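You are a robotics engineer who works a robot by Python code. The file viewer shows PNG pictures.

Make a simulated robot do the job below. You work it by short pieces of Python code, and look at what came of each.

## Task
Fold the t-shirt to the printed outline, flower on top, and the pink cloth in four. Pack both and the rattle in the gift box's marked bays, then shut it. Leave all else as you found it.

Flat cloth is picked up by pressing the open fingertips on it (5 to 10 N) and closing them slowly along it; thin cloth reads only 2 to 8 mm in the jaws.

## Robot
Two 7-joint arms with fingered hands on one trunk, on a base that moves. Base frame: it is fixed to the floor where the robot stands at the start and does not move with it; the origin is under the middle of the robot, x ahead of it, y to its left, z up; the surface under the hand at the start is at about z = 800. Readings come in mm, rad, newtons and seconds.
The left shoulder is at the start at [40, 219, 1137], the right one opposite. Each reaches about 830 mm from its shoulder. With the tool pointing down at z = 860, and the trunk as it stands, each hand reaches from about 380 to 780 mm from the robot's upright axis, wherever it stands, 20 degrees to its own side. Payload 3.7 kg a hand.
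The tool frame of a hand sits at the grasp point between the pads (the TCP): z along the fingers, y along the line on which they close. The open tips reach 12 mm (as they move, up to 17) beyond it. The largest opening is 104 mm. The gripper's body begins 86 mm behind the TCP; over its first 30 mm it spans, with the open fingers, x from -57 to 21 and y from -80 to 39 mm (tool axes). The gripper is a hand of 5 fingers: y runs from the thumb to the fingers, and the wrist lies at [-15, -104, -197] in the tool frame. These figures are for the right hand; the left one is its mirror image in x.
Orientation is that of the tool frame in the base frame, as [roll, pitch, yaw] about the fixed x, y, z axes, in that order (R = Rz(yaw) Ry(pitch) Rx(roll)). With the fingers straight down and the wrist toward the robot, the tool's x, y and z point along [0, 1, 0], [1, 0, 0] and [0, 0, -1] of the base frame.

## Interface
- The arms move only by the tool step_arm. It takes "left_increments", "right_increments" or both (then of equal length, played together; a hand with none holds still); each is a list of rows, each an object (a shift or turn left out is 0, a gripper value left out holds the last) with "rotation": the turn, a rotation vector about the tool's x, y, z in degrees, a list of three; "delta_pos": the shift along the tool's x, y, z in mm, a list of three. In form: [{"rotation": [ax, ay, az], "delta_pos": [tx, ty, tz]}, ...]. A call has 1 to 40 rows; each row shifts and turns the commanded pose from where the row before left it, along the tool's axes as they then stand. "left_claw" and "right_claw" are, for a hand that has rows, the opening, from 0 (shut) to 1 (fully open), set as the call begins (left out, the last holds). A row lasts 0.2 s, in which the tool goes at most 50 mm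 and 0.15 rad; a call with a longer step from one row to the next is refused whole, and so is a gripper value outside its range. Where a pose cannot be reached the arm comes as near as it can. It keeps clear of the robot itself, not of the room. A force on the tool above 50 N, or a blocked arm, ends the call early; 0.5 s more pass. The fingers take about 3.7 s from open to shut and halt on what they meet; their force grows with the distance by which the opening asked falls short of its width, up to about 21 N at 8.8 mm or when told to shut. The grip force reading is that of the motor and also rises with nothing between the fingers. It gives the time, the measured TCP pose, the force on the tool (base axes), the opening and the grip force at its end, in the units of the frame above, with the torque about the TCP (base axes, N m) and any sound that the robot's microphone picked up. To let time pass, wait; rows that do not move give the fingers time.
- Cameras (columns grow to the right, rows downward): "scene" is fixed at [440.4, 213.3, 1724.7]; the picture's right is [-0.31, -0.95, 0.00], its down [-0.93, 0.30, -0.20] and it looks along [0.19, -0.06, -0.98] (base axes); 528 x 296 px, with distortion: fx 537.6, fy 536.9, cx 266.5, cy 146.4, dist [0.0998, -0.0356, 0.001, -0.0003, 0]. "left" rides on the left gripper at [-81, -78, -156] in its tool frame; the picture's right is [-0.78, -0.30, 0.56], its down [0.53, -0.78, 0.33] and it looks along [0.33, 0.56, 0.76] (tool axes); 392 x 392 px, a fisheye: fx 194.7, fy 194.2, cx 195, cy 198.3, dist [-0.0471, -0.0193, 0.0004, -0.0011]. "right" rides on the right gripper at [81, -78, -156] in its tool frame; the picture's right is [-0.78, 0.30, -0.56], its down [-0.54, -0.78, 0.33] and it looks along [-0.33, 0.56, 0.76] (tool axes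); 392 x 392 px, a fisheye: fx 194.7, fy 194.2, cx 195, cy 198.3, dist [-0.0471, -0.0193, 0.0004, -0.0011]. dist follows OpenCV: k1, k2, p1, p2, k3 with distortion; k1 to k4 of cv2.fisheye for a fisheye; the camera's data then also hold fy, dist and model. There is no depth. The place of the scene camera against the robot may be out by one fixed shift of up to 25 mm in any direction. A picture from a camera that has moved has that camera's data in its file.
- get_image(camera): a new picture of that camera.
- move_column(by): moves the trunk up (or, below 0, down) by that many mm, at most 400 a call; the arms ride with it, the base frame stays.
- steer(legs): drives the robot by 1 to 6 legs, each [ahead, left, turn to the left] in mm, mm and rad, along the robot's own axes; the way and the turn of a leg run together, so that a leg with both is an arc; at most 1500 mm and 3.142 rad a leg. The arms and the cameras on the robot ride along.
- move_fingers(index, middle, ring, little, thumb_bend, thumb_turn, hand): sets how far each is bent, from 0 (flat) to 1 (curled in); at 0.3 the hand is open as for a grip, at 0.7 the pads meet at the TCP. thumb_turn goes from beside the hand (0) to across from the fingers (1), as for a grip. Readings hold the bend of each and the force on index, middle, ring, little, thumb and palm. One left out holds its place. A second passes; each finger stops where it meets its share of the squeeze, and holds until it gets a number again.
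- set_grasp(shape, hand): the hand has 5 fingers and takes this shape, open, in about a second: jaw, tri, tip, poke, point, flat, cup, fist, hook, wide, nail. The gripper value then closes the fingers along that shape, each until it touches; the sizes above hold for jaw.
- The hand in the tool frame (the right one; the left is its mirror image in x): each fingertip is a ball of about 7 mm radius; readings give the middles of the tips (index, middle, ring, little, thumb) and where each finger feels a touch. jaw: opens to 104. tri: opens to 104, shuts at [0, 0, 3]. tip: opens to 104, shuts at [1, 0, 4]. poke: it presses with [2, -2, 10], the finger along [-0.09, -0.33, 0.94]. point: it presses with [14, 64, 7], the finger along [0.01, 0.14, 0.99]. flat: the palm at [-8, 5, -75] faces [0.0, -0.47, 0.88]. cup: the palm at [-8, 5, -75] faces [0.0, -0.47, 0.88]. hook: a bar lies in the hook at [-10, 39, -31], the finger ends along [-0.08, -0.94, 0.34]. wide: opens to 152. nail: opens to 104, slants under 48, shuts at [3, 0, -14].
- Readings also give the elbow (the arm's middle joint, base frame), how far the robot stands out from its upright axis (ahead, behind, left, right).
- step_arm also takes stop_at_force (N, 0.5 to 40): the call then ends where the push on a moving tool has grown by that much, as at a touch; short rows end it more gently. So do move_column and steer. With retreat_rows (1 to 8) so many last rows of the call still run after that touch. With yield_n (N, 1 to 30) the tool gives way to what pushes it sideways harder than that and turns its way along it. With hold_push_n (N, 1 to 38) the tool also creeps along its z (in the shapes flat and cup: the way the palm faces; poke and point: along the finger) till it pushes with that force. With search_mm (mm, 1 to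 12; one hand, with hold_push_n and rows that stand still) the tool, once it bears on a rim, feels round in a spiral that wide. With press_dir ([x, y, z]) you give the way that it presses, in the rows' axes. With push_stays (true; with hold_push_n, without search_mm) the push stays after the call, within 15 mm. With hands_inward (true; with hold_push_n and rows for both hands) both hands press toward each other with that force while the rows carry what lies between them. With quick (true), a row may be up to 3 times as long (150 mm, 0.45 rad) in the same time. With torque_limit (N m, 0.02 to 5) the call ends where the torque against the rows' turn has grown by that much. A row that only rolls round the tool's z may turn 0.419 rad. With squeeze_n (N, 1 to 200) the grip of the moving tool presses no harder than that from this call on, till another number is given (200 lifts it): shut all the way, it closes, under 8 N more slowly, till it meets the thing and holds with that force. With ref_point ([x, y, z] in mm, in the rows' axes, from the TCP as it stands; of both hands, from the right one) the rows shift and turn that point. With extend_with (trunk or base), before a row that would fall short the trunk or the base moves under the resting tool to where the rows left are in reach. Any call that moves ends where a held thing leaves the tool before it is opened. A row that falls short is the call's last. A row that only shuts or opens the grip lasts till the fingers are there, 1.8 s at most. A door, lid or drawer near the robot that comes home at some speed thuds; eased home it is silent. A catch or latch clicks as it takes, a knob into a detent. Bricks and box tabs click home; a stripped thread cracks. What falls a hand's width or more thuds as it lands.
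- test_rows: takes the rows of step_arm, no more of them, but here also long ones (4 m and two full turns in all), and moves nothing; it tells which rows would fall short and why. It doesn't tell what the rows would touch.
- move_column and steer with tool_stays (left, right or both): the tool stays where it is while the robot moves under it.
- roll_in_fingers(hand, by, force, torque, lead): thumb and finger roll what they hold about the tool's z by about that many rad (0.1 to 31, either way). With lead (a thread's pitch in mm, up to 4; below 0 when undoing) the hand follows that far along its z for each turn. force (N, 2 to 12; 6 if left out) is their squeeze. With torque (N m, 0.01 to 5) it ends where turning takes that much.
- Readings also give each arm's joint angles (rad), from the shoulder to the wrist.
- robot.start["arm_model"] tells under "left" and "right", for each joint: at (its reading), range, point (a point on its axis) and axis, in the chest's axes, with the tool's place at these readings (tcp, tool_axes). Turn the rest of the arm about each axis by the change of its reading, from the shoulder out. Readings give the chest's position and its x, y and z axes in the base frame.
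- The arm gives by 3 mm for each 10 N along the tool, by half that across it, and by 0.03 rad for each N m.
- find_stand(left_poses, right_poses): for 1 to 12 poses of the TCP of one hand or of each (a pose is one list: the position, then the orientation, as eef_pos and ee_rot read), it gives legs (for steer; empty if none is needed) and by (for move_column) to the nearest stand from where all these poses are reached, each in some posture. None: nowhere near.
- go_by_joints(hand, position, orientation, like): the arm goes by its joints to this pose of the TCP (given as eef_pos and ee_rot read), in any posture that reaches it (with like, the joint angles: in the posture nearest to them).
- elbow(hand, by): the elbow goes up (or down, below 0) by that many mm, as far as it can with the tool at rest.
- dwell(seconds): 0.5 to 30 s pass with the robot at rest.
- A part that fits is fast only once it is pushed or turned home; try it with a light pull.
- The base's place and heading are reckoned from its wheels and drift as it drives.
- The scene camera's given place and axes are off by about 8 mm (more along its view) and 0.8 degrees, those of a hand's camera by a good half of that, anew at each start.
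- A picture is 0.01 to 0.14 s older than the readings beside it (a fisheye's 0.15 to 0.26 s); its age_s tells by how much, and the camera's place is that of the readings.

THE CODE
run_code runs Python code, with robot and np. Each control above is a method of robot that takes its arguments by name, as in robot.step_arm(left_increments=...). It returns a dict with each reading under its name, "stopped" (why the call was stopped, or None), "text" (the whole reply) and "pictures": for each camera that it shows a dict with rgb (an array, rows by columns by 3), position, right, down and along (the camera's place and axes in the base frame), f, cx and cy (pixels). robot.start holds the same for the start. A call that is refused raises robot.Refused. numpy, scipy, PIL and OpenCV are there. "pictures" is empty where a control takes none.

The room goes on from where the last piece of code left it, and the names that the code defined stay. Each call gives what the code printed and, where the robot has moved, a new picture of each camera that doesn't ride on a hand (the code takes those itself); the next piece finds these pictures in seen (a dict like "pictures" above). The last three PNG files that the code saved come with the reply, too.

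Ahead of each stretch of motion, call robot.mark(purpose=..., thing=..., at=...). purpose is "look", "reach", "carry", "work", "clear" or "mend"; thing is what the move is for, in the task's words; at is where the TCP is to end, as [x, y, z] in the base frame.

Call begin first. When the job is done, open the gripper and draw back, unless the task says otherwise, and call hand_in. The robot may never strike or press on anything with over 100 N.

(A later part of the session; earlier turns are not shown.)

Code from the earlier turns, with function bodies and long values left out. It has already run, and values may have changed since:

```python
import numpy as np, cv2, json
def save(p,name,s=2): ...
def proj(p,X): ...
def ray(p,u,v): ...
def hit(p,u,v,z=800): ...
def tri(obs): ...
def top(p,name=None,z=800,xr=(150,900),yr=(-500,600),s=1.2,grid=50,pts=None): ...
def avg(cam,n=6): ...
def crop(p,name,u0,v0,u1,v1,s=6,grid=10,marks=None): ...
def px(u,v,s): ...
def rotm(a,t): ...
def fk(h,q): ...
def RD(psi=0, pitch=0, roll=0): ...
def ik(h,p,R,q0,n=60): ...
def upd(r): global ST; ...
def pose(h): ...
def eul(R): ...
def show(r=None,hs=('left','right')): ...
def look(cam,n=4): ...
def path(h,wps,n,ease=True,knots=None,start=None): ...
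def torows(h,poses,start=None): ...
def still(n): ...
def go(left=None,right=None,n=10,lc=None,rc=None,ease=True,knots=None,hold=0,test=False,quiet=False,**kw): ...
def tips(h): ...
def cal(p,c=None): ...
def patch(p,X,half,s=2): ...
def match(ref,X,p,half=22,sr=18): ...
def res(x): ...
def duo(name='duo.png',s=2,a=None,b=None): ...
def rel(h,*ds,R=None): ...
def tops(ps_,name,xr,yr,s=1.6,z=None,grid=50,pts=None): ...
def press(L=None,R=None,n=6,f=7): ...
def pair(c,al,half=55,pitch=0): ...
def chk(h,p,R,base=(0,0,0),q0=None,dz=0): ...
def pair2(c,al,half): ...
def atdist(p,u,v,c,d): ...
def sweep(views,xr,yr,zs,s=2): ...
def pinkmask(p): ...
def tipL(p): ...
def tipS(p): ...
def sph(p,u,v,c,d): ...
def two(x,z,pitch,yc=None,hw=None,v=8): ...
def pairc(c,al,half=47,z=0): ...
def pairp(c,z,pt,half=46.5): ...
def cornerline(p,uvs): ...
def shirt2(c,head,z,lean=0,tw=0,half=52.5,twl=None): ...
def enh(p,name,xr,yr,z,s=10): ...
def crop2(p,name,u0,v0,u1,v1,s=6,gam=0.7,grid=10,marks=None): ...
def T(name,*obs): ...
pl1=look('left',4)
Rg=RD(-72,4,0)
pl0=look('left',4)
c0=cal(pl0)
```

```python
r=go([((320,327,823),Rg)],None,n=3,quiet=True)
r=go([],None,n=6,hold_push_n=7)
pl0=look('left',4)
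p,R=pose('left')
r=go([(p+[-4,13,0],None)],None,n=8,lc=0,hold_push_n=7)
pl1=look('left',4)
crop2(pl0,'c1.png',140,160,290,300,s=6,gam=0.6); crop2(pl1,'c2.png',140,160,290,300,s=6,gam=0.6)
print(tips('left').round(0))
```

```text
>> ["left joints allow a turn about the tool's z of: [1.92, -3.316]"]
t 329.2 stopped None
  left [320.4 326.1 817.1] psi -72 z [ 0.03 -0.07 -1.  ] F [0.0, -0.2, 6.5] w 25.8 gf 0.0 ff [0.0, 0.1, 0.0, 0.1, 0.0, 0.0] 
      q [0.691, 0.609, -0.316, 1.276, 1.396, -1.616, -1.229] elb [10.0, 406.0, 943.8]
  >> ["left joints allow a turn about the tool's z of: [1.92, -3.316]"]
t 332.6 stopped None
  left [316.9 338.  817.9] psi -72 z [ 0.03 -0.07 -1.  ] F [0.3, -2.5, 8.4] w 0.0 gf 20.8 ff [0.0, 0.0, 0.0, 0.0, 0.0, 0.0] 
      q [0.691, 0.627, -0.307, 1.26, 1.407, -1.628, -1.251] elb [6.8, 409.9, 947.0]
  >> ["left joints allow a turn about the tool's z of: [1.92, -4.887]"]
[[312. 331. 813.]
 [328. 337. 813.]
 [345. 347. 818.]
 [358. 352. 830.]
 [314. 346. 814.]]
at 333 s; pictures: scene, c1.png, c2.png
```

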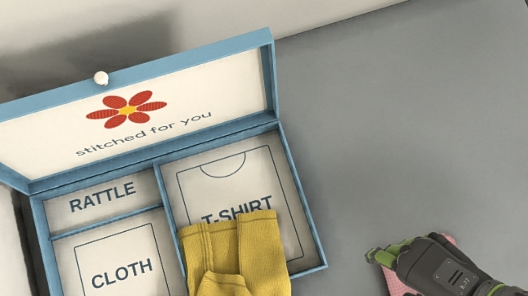

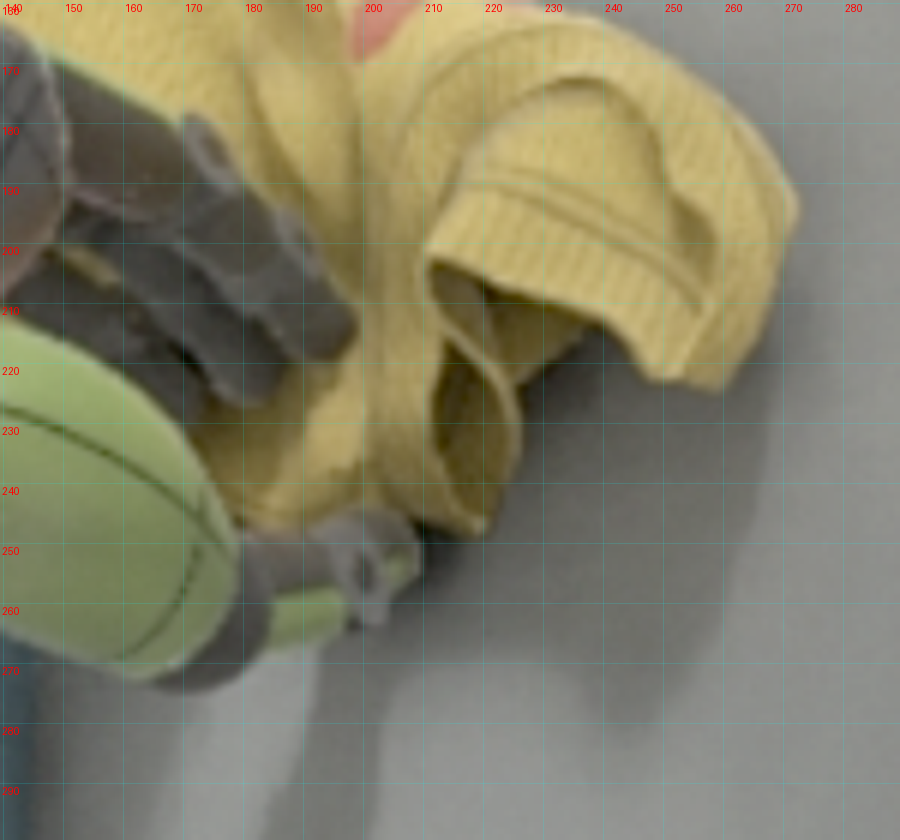

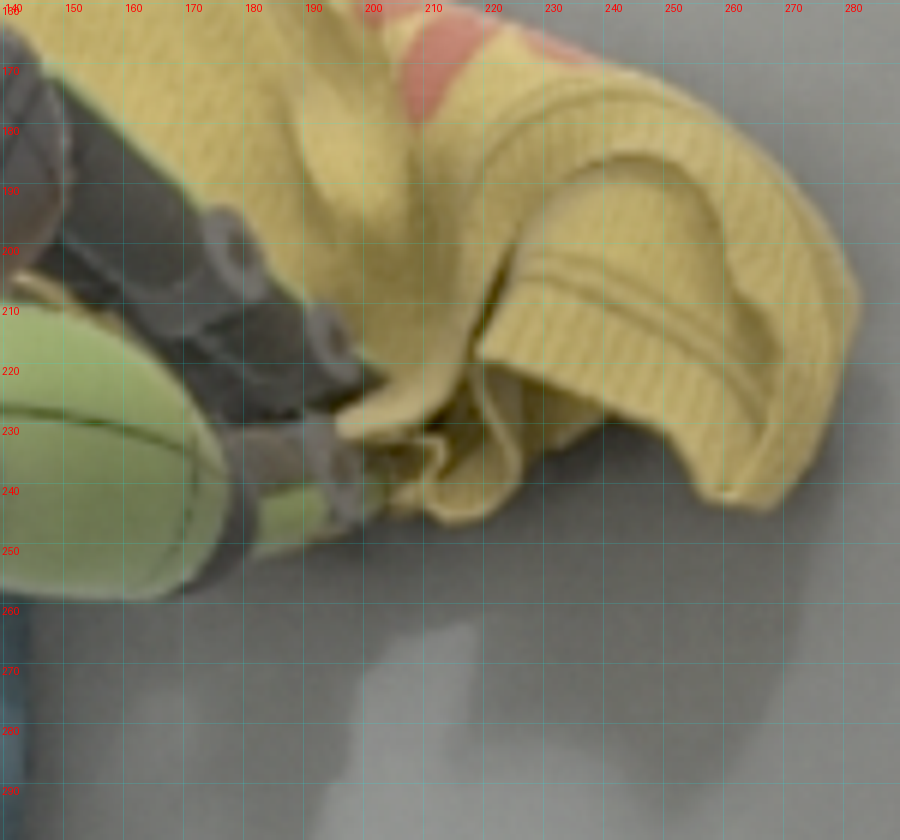

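```python
r=go([((314,325,860),RD(-66,4,0)),((308,290,895),RD(-50,4,0))],None,n=6)
pl=look('left',6); pr=look('right',6); duo()
```

```text
t 334.3 stopped None
  left [306.9 291.3 890.6] psi -50 z [ 0.04 -0.05 -1.  ] F [0.4, -0.3, -0.1] w 0.0 gf 21.2 ff [0.0, 0.0, 0.1, 0.0, 0.0, 0.1] 
      q [0.614, 0.663, -0.244, 1.719, 1.267, -1.55, -0.586] elb [-13.0, 416.9, 940.0]
  >> ["left joints allow a turn about the tool's z of: [2.618, -1.745]"]
at 334 s; pictures: scene, duo.png
```

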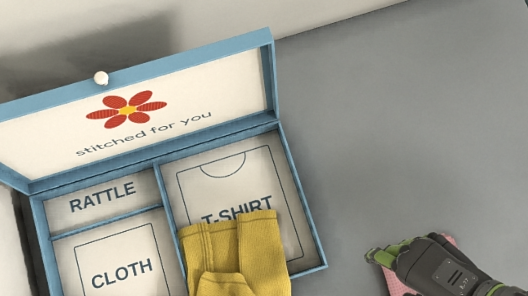

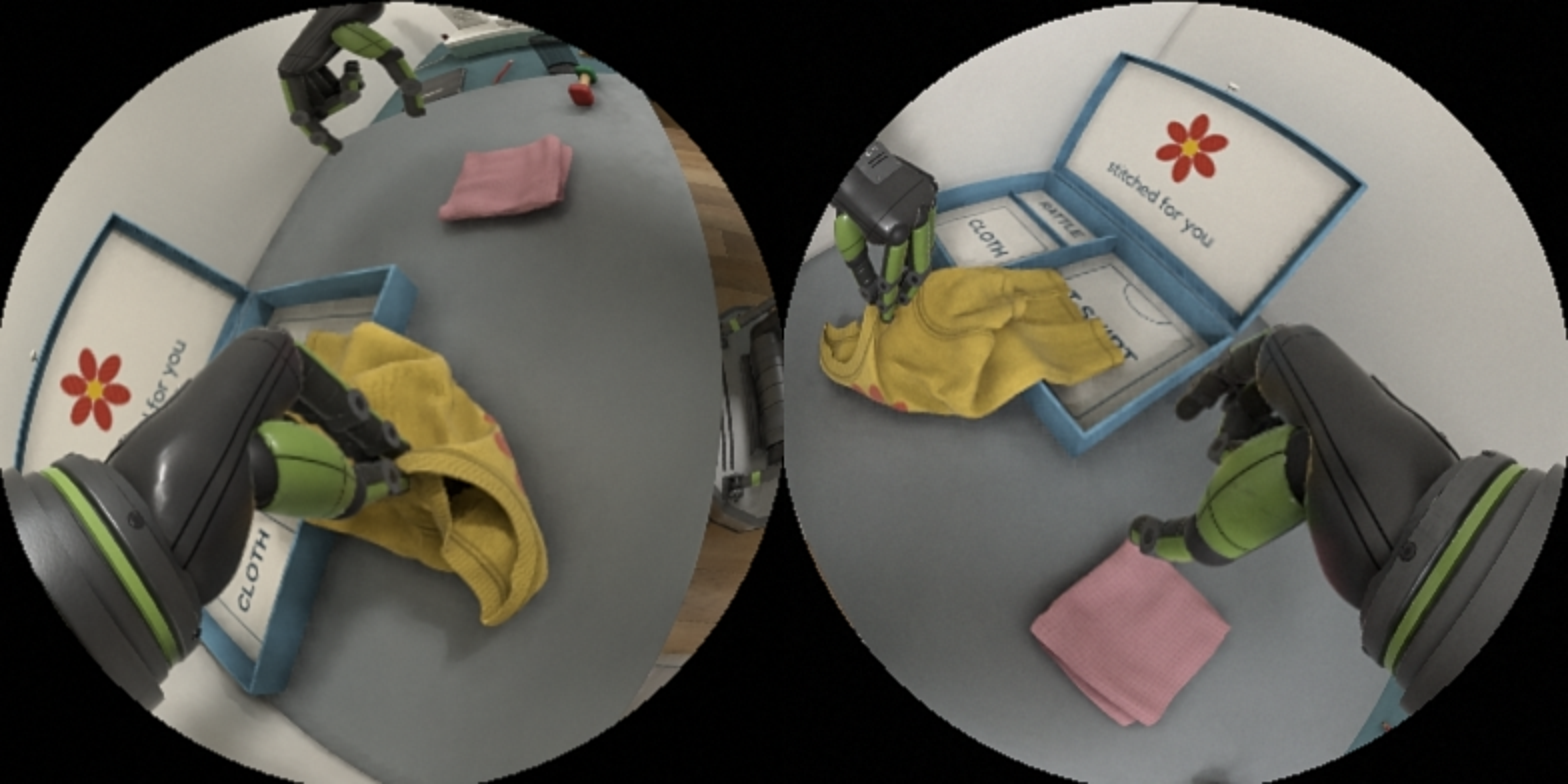

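```python
robot.mark(purpose='mend',thing='t-shirt',at=[265,180,830])
L=[((292,235,900),RD(-32,4,0)),((272,195,865),RD(-18,2,0)),((262,178,832),RD(-12,0,0))]
go(L,None,n=9,test=True)
r=go(L,None,n=9)
ps=look('scene',4); pl=look('left',6); pr=look('right',6); duo()
```

```text
TEST every row is in reach
left fingertips at the last pose, as now bent (base frame): [[265.0, 170.0, 827.0], [268.0, 187.0, 828.0], [268.0, 206.0, 832.0], [272.0, 220.0, 844.0], [254.0, 179.0, 828.0]]
t 337.3 stopped None
  left [261.7 178.3 832.5] psi -12 z [-0.  0. -1.] F [0.1, 0.1, 0.2] w 0.0 gf 20.2 ff [0.1, 0.0, 0.0, 0.0, 0.0, 0.0] 
      q [0.382, 0.476, -0.494, 2.175, 0.468, -1.587, 0.368] elb [-42.0, 357.0, 876.1]
  >> ["left joints allow a turn about the tool's z of: [3.84, -1.047]"]
at 337 s; pictures: scene, duo.png
```

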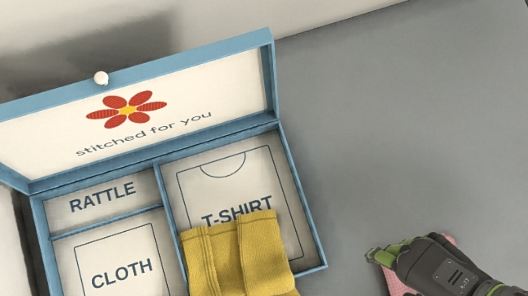

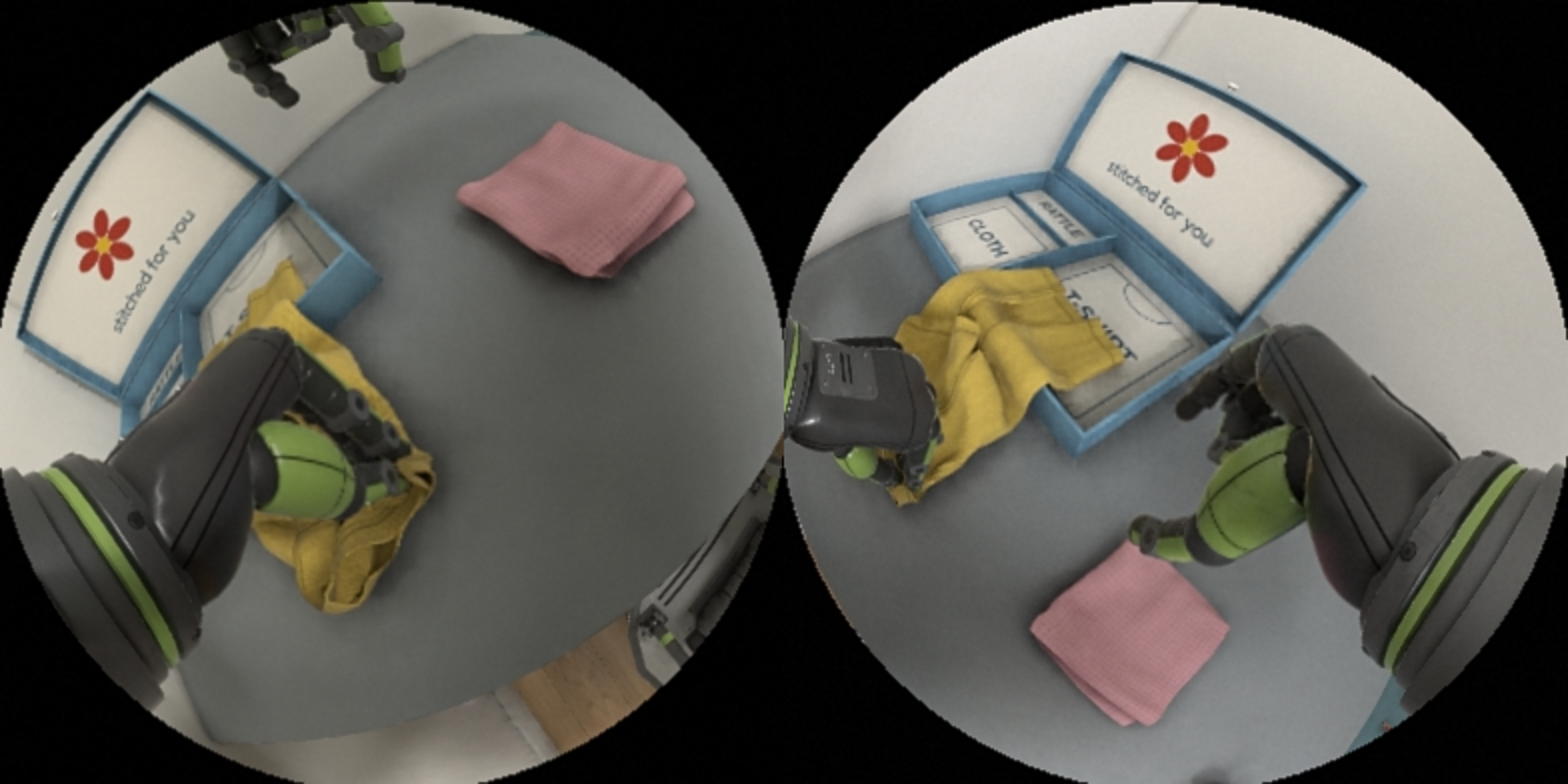

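```python
L=[((261,178,842),RD(-12,0,0)),((255,200,900),RD(-16,0,0)),((262,370,945),RD(-48,6,0))]
r=go(L,None,n=11,lc=0.35)
ps=look('scene',6); pl=look('left',10); pr=look('right',10); duo()
crop2(pl,'c2.png',130,110,330,290,s=6,gam=0.65)
crop2(pr,'c3.png',10,115,190,265,s=6,gam=0.65)
```

```text
t 340.6 stopped None
  left [262.4 370.  943.9] psi -48 z [ 0.07 -0.08 -0.99] F [0.1, -0.3, -0.3] w 35.4 gf 0.0 ff [0.0, 0.0, 0.0, 0.0, 0.0, 0.0] 
      q [0.55, 0.798, 0.021, 1.738, 1.429, -1.684, -0.646] elb [-48.0, 447.8, 957.0]
  >> ["left joints allow a turn about the tool's z of: [2.443, -3.316]"]
at 341 s; pictures: scene, duo.png, c2.png, c3.png
```

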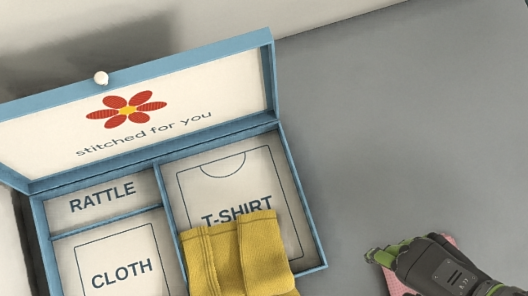

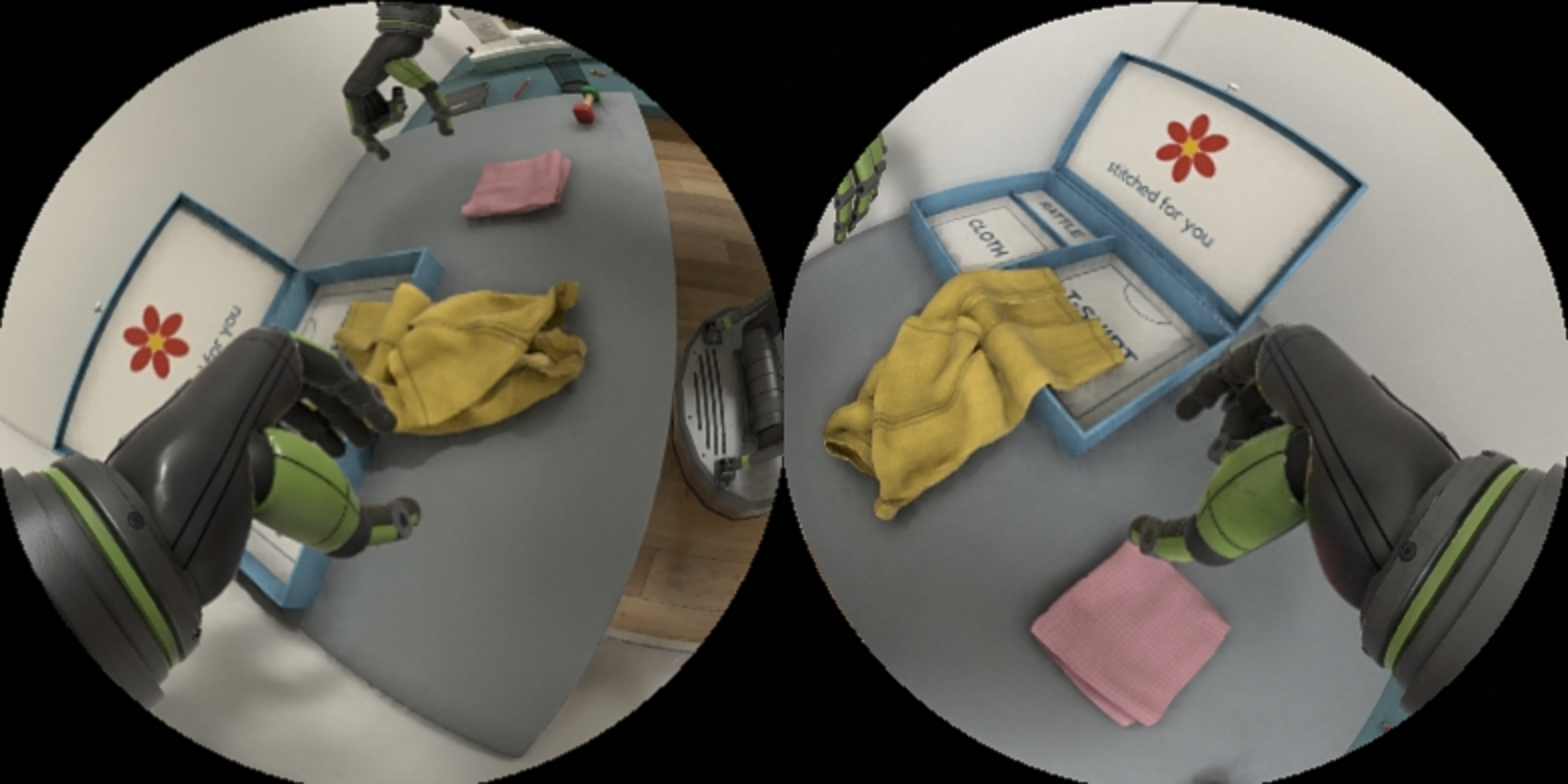

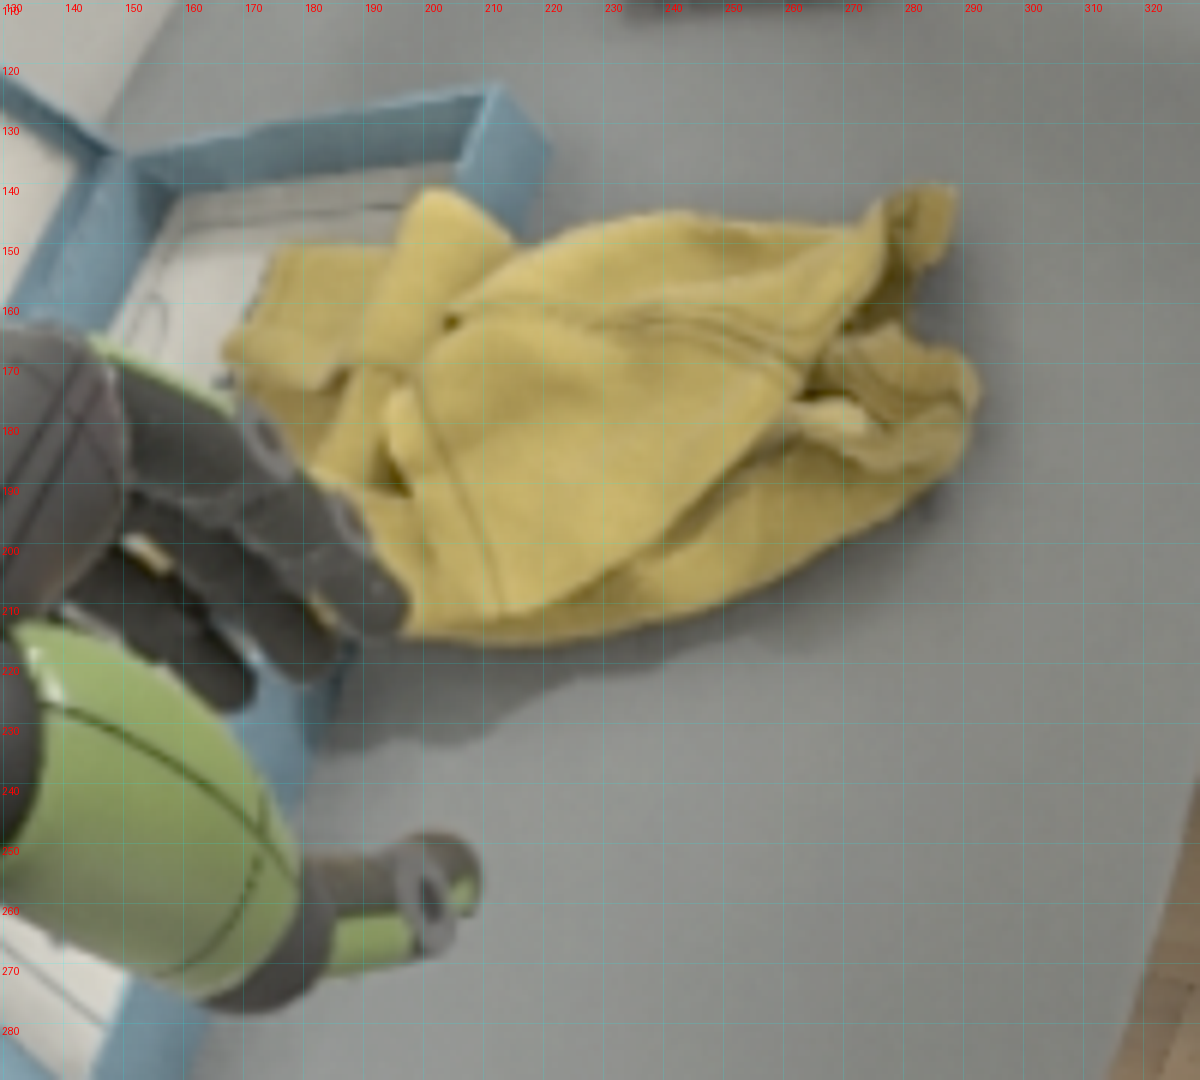

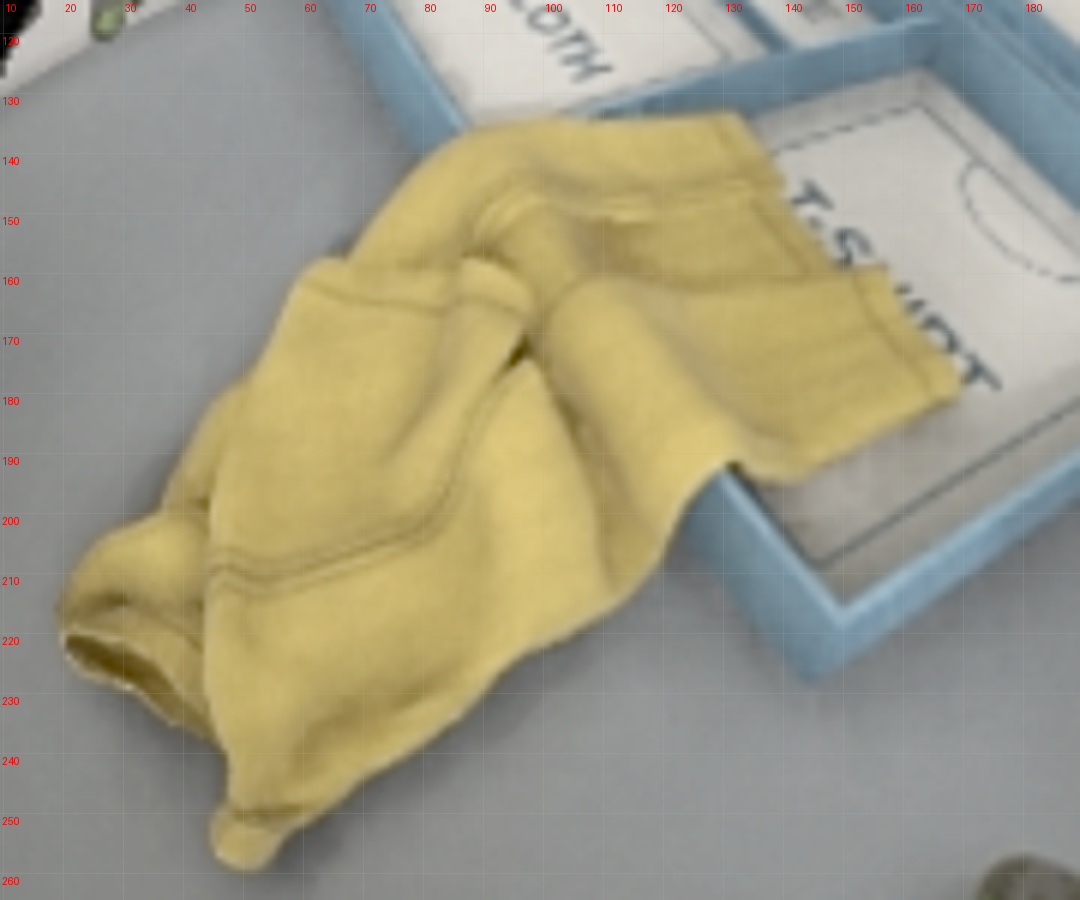

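```python
cl=cal(pl); cs=cal(ps); cr=cal(pr)
T('collarR',(cl,286,141),(cr,50,259)); T('collarL',(cl,292.5,174),(cr,19.5,219)); T('shoulder pt R',(cl,264,171),(cr,44,209)); T('cuff top',(cl,212,212),(cr,60,160)); T('armpit',(cl,204,163),(cr,96,174)); T('wall R',(cl,202,141),(cr,130,191),(cs,298,292))
print('hem',[hit(cs,u,v,810).round(0)[:2] for u,v in[(179.5,232),(207,226),(239,217),(276,210),(290,266)]])
crop2(ps,'c1.png',160,180,320,296,s=6)
tops([pl,pr],'top.png',(200,660),(100,400),s=2,z=815)
```

```text
collarR [229. 167. 824.] [[1.8, -0.5], [1.1, -1.8]]
collarL [207. 244. 841.] [[0.2, -0.0], [0.1, -0.2]]
shoulder pt R [259. 238. 834.] [[0.0, 0.0], [0.0, -0.0]]
cuff top [331. 319. 833.] [[0.9, 0.0], [0.4, -0.7]]
armpit [370. 235. 852.] [[1.1, 0.0], [0.6, -1.1]]
wall R [390. 179. 858.] [[2.6, -2.3], [-4.7, -2.2], [-1.1, -6.2]]
hem [array([529., 332.]), array([524., 286.]), array([521., 232.]), array([512., 170.]), array([420., 178.])]
at 341 s; pictures: c1.png, top.png
```

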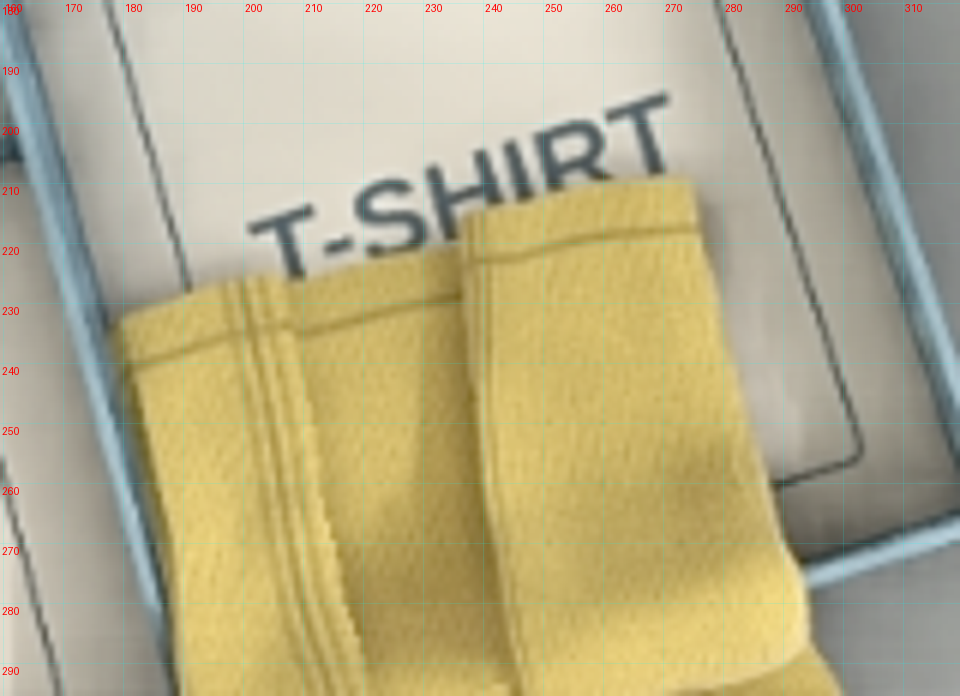

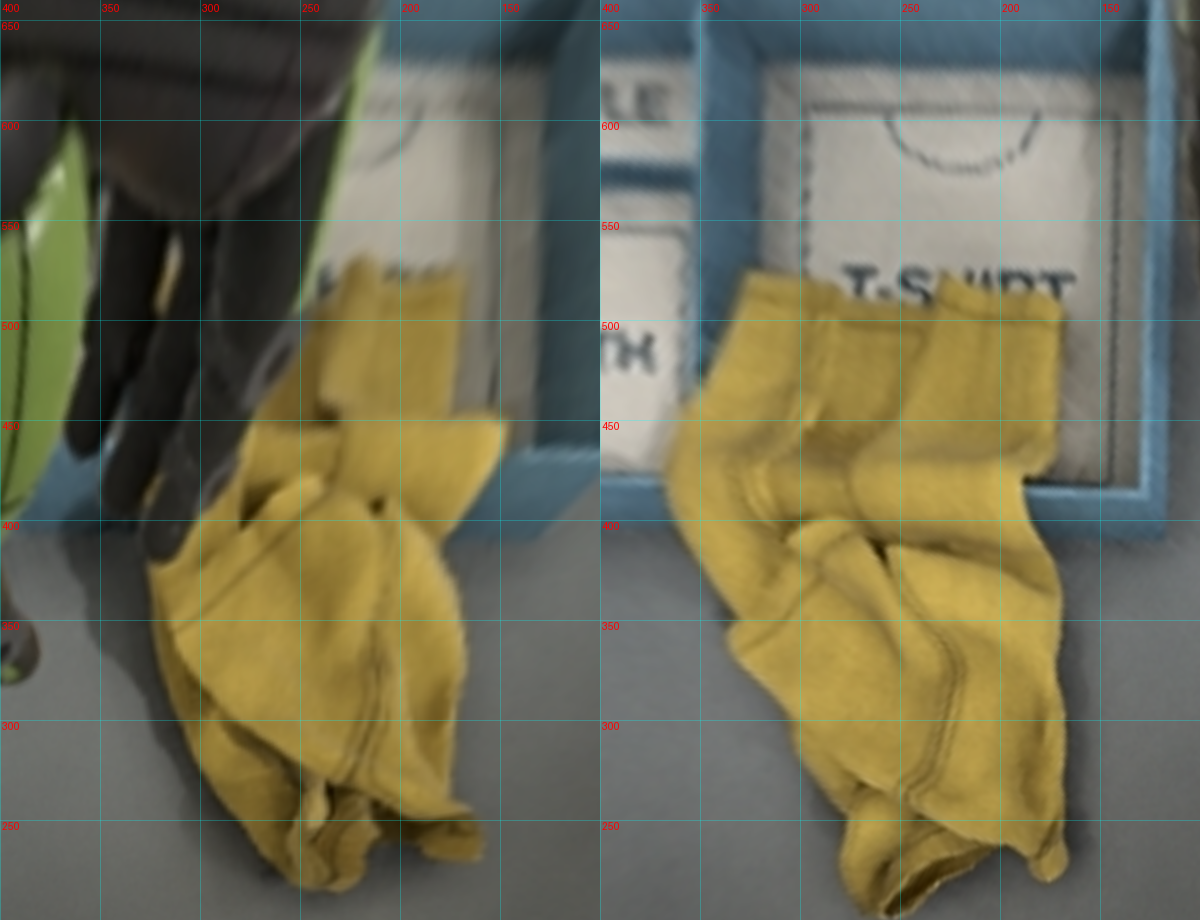

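```python
robot.mark(purpose='mend',thing='t-shirt',at=[565,226,823])
r=upd(robot.steer(legs=[[112,0,0]])); print(r['robot x, y, heading'],r['stopped'])
Rg=RD(-66,1,0)
L=[((455,280,915),RD(-62,3,0)),((479,244,865),Rg),((479,244,833),Rg)]
go(L+[((564,225,823),Rg)],None,n=14,test=True)
r=go(L,None,n=10,lc=0.72)
print(tips('left').round(0))
ps=look('scene',4); pl=look('left',6); pr=look('right',6); duo()
```

```text
[-30.3, -2.1, 0.165] None
TEST every row is in reach
left fingertips at the last pose, as now bent (base frame): [[569.0, 200.0, 820.0], [585.0, 207.0, 820.0], [601.0, 213.0, 824.0], [615.0, 217.0, 836.0], [554.0, 249.0, 820.0]]
t 345.7 stopped None
  left [479.1 244.3 833.5] psi -66 z [ 0.01 -0.01 -1.  ] F [-0.2, 0.1, 0.1] w 74.8 gf 0.0 ff [0.0, 0.0, 0.0, 0.1, 0.0, 0.0] 
      q [0.791, 0.421, -0.449, 1.339, 1.194, -1.539, -0.909] elb [168.0, 377.1, 941.9]
  >> ["left joints allow a turn about the tool's z of: [1.222, -2.618]"]
[[492. 201. 830.]
 [506. 208. 830.]
 [523. 215. 834.]
 [535. 223. 847.]
 [460. 285. 830.]]
at 346 s; pictures: scene, duo.png
```

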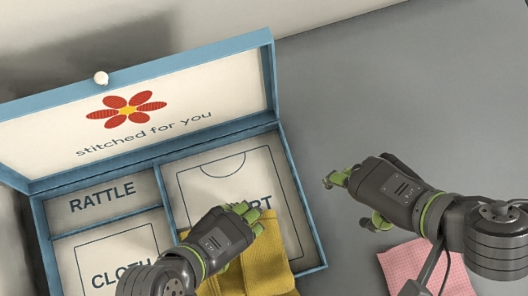

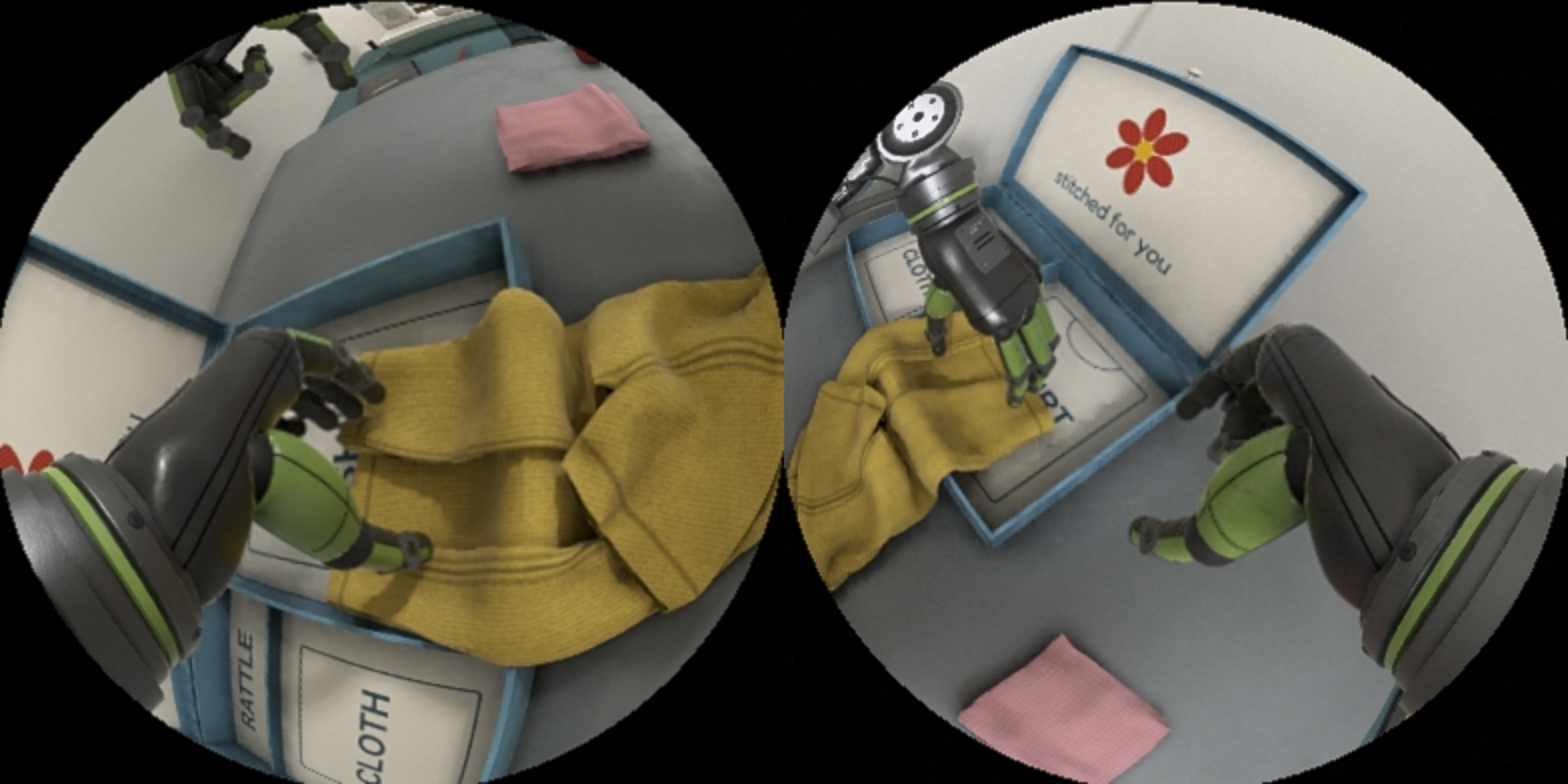

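```python
r=go([((479,248,826),Rg),((479,248,816),Rg)],None,n=6,stop_at_force=1.5)
p,R=pose('left'); z0=p[2]; print(z0)
```

```text
t 347.4 stopped stopped in row 6 (left hand): the force on the tool changed by as much as was asked; the commanded pose now lies on the row's line, as far along as the tool got
  left [479.4 247.7 821.7] psi -66 z [ 0.   -0.02 -1.  ] F [0.0, 0.0, 1.2] w 75.1 gf 0.2 ff [0.0, 0.0, 0.0, 0.0, 0.0, 0.1] 
      q [0.778, 0.419, -0.445, 1.309, 1.199, -1.522, -0.942] elb [165.9, 377.2, 939.0]
  >> ["left joints allow a turn about the tool's z of: [1.222, -2.793]", "stopped in row 6 (left hand): the force on the tool changed by as much as was asked; the commanded pose now lies on the row's line, as far along as the tool got"]
821.7
at 347 s; pictures: scene
```

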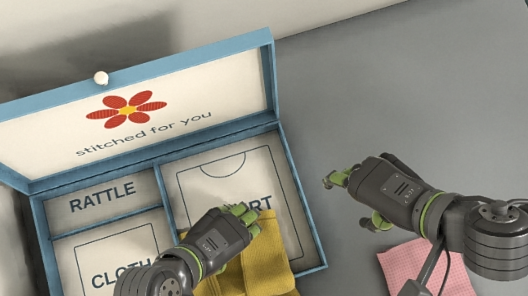

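```python
r=go([((484,246.5,824.3),Rg),((562,227,825),RD(-64,1,0))],None,n=10,stop_at_force=2.5)
ps=look('scene',6); pl=look('left',6); pr=look('right',6); duo()
crop2(ps,'c1.png',145,135,330,296,s=5,grid=20)
```

```text
t 351.4 stopped None
  left [561.6 227.1 824.8] psi -64 z [ 0.01 -0.01 -1.  ] F [-0.2, -0.1, 0.0] w 75.1 gf 0.0 ff [0.0, 0.0, 0.0, 0.1, 0.1, 0.1] 
      q [1.037, 0.222, -0.506, 0.81, 1.129, -1.421, -1.089] elb [234.0, 326.0, 992.1]
  >> ["left joints allow a turn about the tool's z of: [0.175, -2.793]"]
at 351 s; pictures: scene, duo.png, c1.png
```

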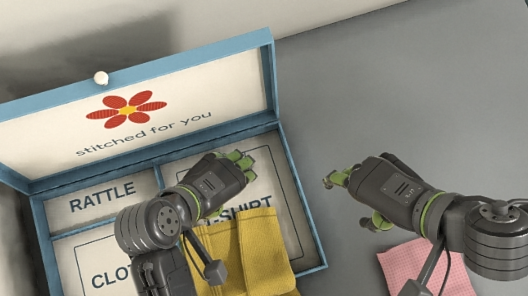

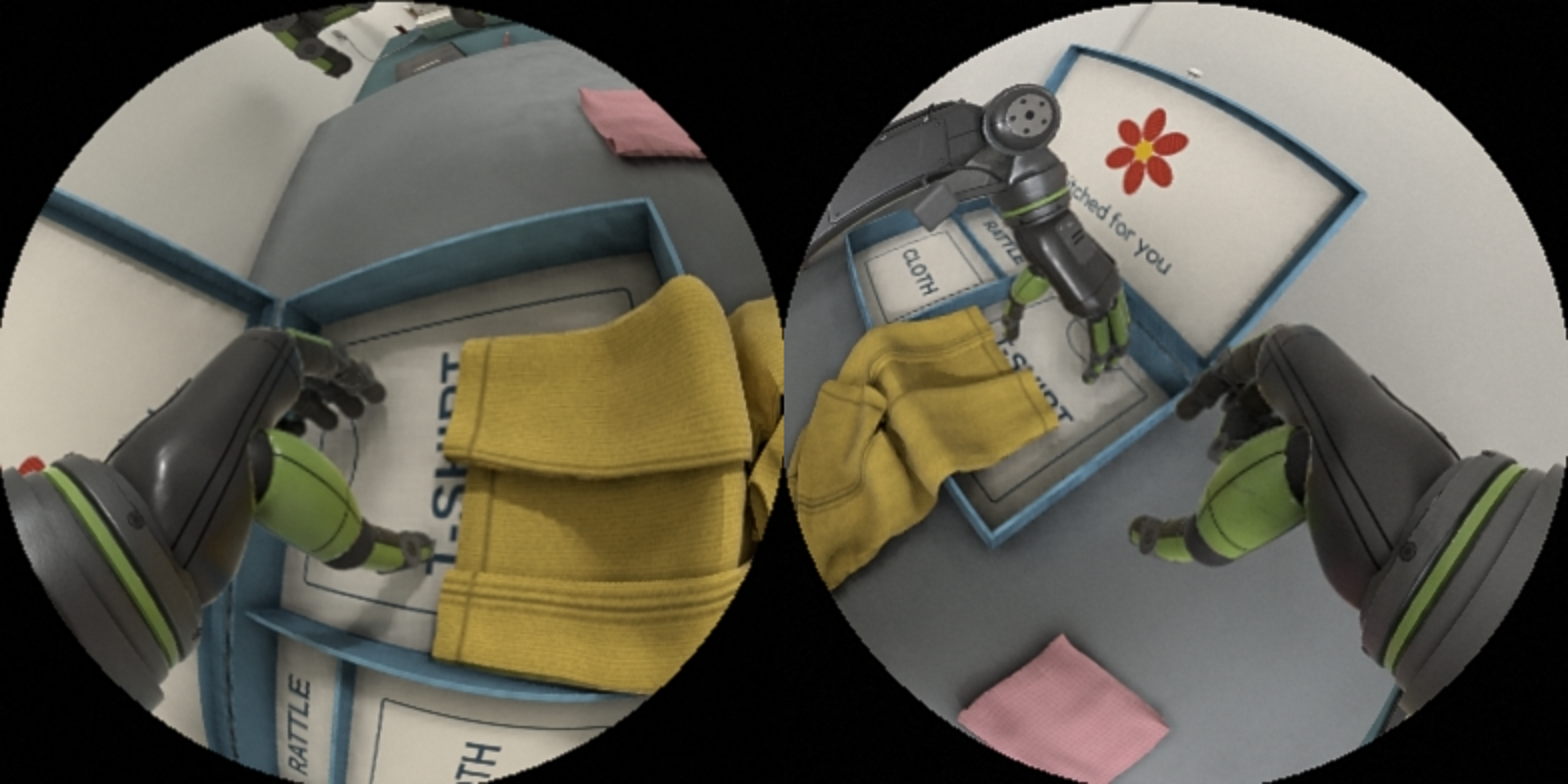

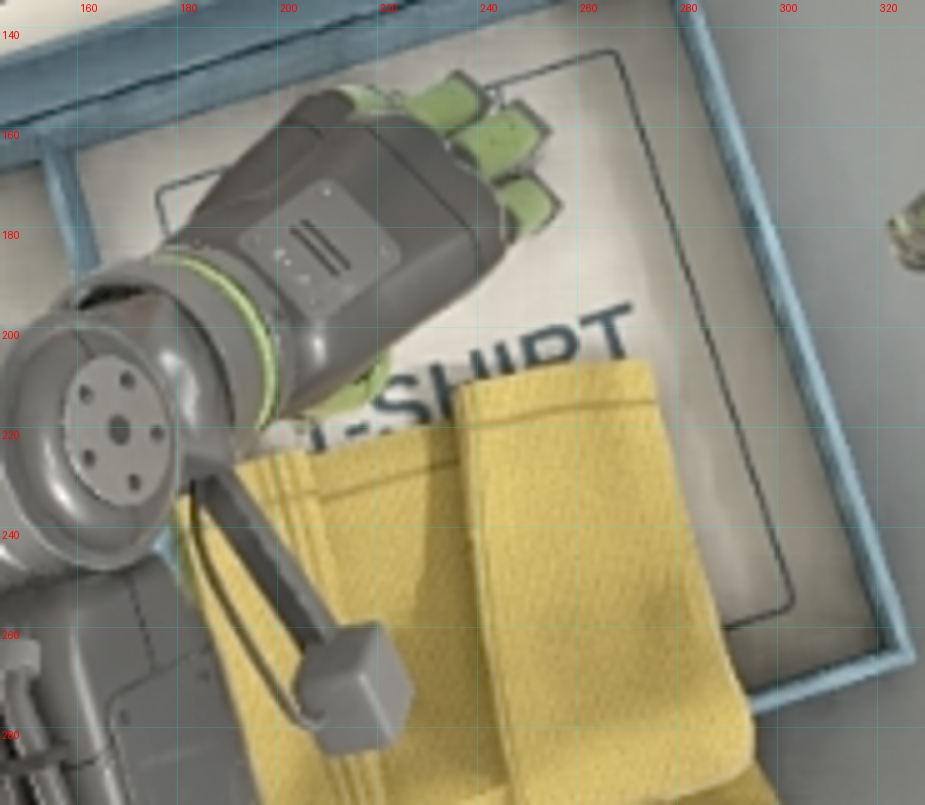

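```python
cl=cal(pl)
E=[hit(cl,*uv,813).round(0) for uv in[(234.5,235),(232,260),(228,284),(217,328),(232,170)]]; print(E)
e=E[1]; Rg=RD(-8,1,0)
C=np.array([e[0]-11,e[1]-4,828])
L=[((555,230,855),RD(-55,1,0)),((C[0]+8,C[1]-3,862),RD(-15,1,0)),(C,Rg)]
r=go(L,None,n=12,lc=0.27)
print(tips('left').round(0))
r=go([],None,n=6,hold_push_n=7)
pl0=look('left',4); crop2(pl0,'c1.png',140,160,290,300,s=6,gam=0.7)
```

```text
[array([523., 230., 813.]), array([524., 253., 813.]), array([527., 276., 813.]), array([534., 322., 813.]), array([526., 162., 813.])]
t 354.2 stopped None
  left [513.  248.2 827.7] psi -8 z [ 0.02 -0.01 -1.  ] F [0.3, 0.3, -0.1] w 27.5 gf 0.1 ff [0.0, 0.0, 0.0, 0.0, 0.0, 0.1] 
      q [0.651, 0.363, -0.463, 1.611, 0.501, -1.372, 0.187] elb [146.1, 356.0, 908.0]
  >> ["left joints allow a turn about the tool's z of: [1.745, -2.443]"]
[[533. 239. 824.]
 [535. 255. 825.]
 [537. 274. 828.]
 [543. 288. 840.]
 [491. 251. 824.]]
t 355.6 stopped None
  left [513.4 248.3 819.5] psi -8 z [ 0.02 -0.01 -1.  ] F [-1.5, -0.1, 8.6] w 28.6 gf 0.0 ff [0.1, 0.0, 0.1, 0.1, 0.0, 0.1] 
      q [0.641, 0.36, -0.466, 1.593, 0.496, -1.346, 0.178] elb [144.1, 355.1, 905.9]
  >> ["left joints allow a turn about the tool's z of: [1.745, -2.269]"]
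at 356 s; pictures: scene, c1.png
```

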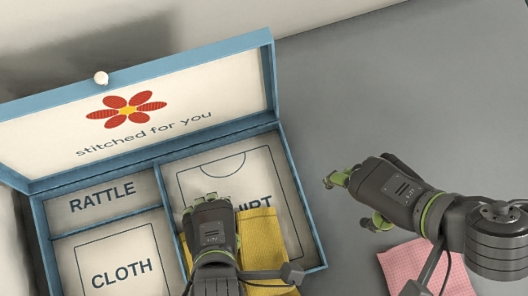

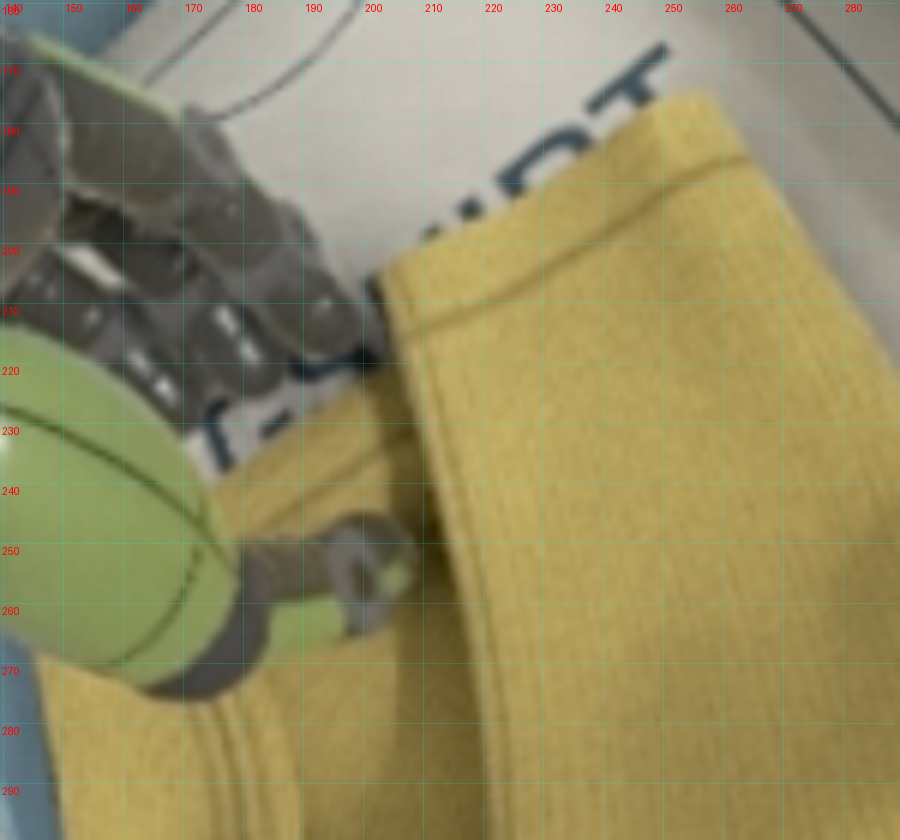

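```python
p,R=pose('left')
r=go([(p+[13,-2,0],None)],None,n=8,lc=0,hold_push_n=7)
pl1=look('left',4); crop2(pl1,'c2.png',140,160,290,300,s=5,gam=0.7)
r=go([((530,245,828),None),((555,238,829),None)],None,n=4)
ps=look('scene',5); pl=look('left',5); pr=look('right',5); duo()
```

```text
t 359.0 stopped None
  left [526.4 246.9 818.1] psi -8 z [ 0.02 -0.01 -1.  ] F [-2.3, 0.3, 6.9] w 0.0 gf 21.0 ff [0.0, 0.0, 0.0, 0.0, 0.1, 0.0] 
      q [0.672, 0.337, -0.475, 1.532, 0.492, -1.325, 0.164] elb [154.0, 350.0, 910.0]
  >> ["left joints allow a turn about the tool's z of: [1.571, -2.269]"]
t 360.7 stopped None
  left [555.1 237.7 825.7] psi -8 z [ 0.02 -0.01 -1.  ] F [-0.1, -0.1, 0.0] w 0.0 gf 20.7 ff [0.0, 0.0, 0.0, 0.1, 0.1, 0.0] 
      q [0.757, 0.279, -0.494, 1.405, 0.482, -1.306, 0.145] elb [178.2, 334.9, 924.0]
  >> ["left joints allow a turn about the tool's z of: [1.222, -1.92]"]
at 361 s; pictures: scene, c2.png, duo.png
```

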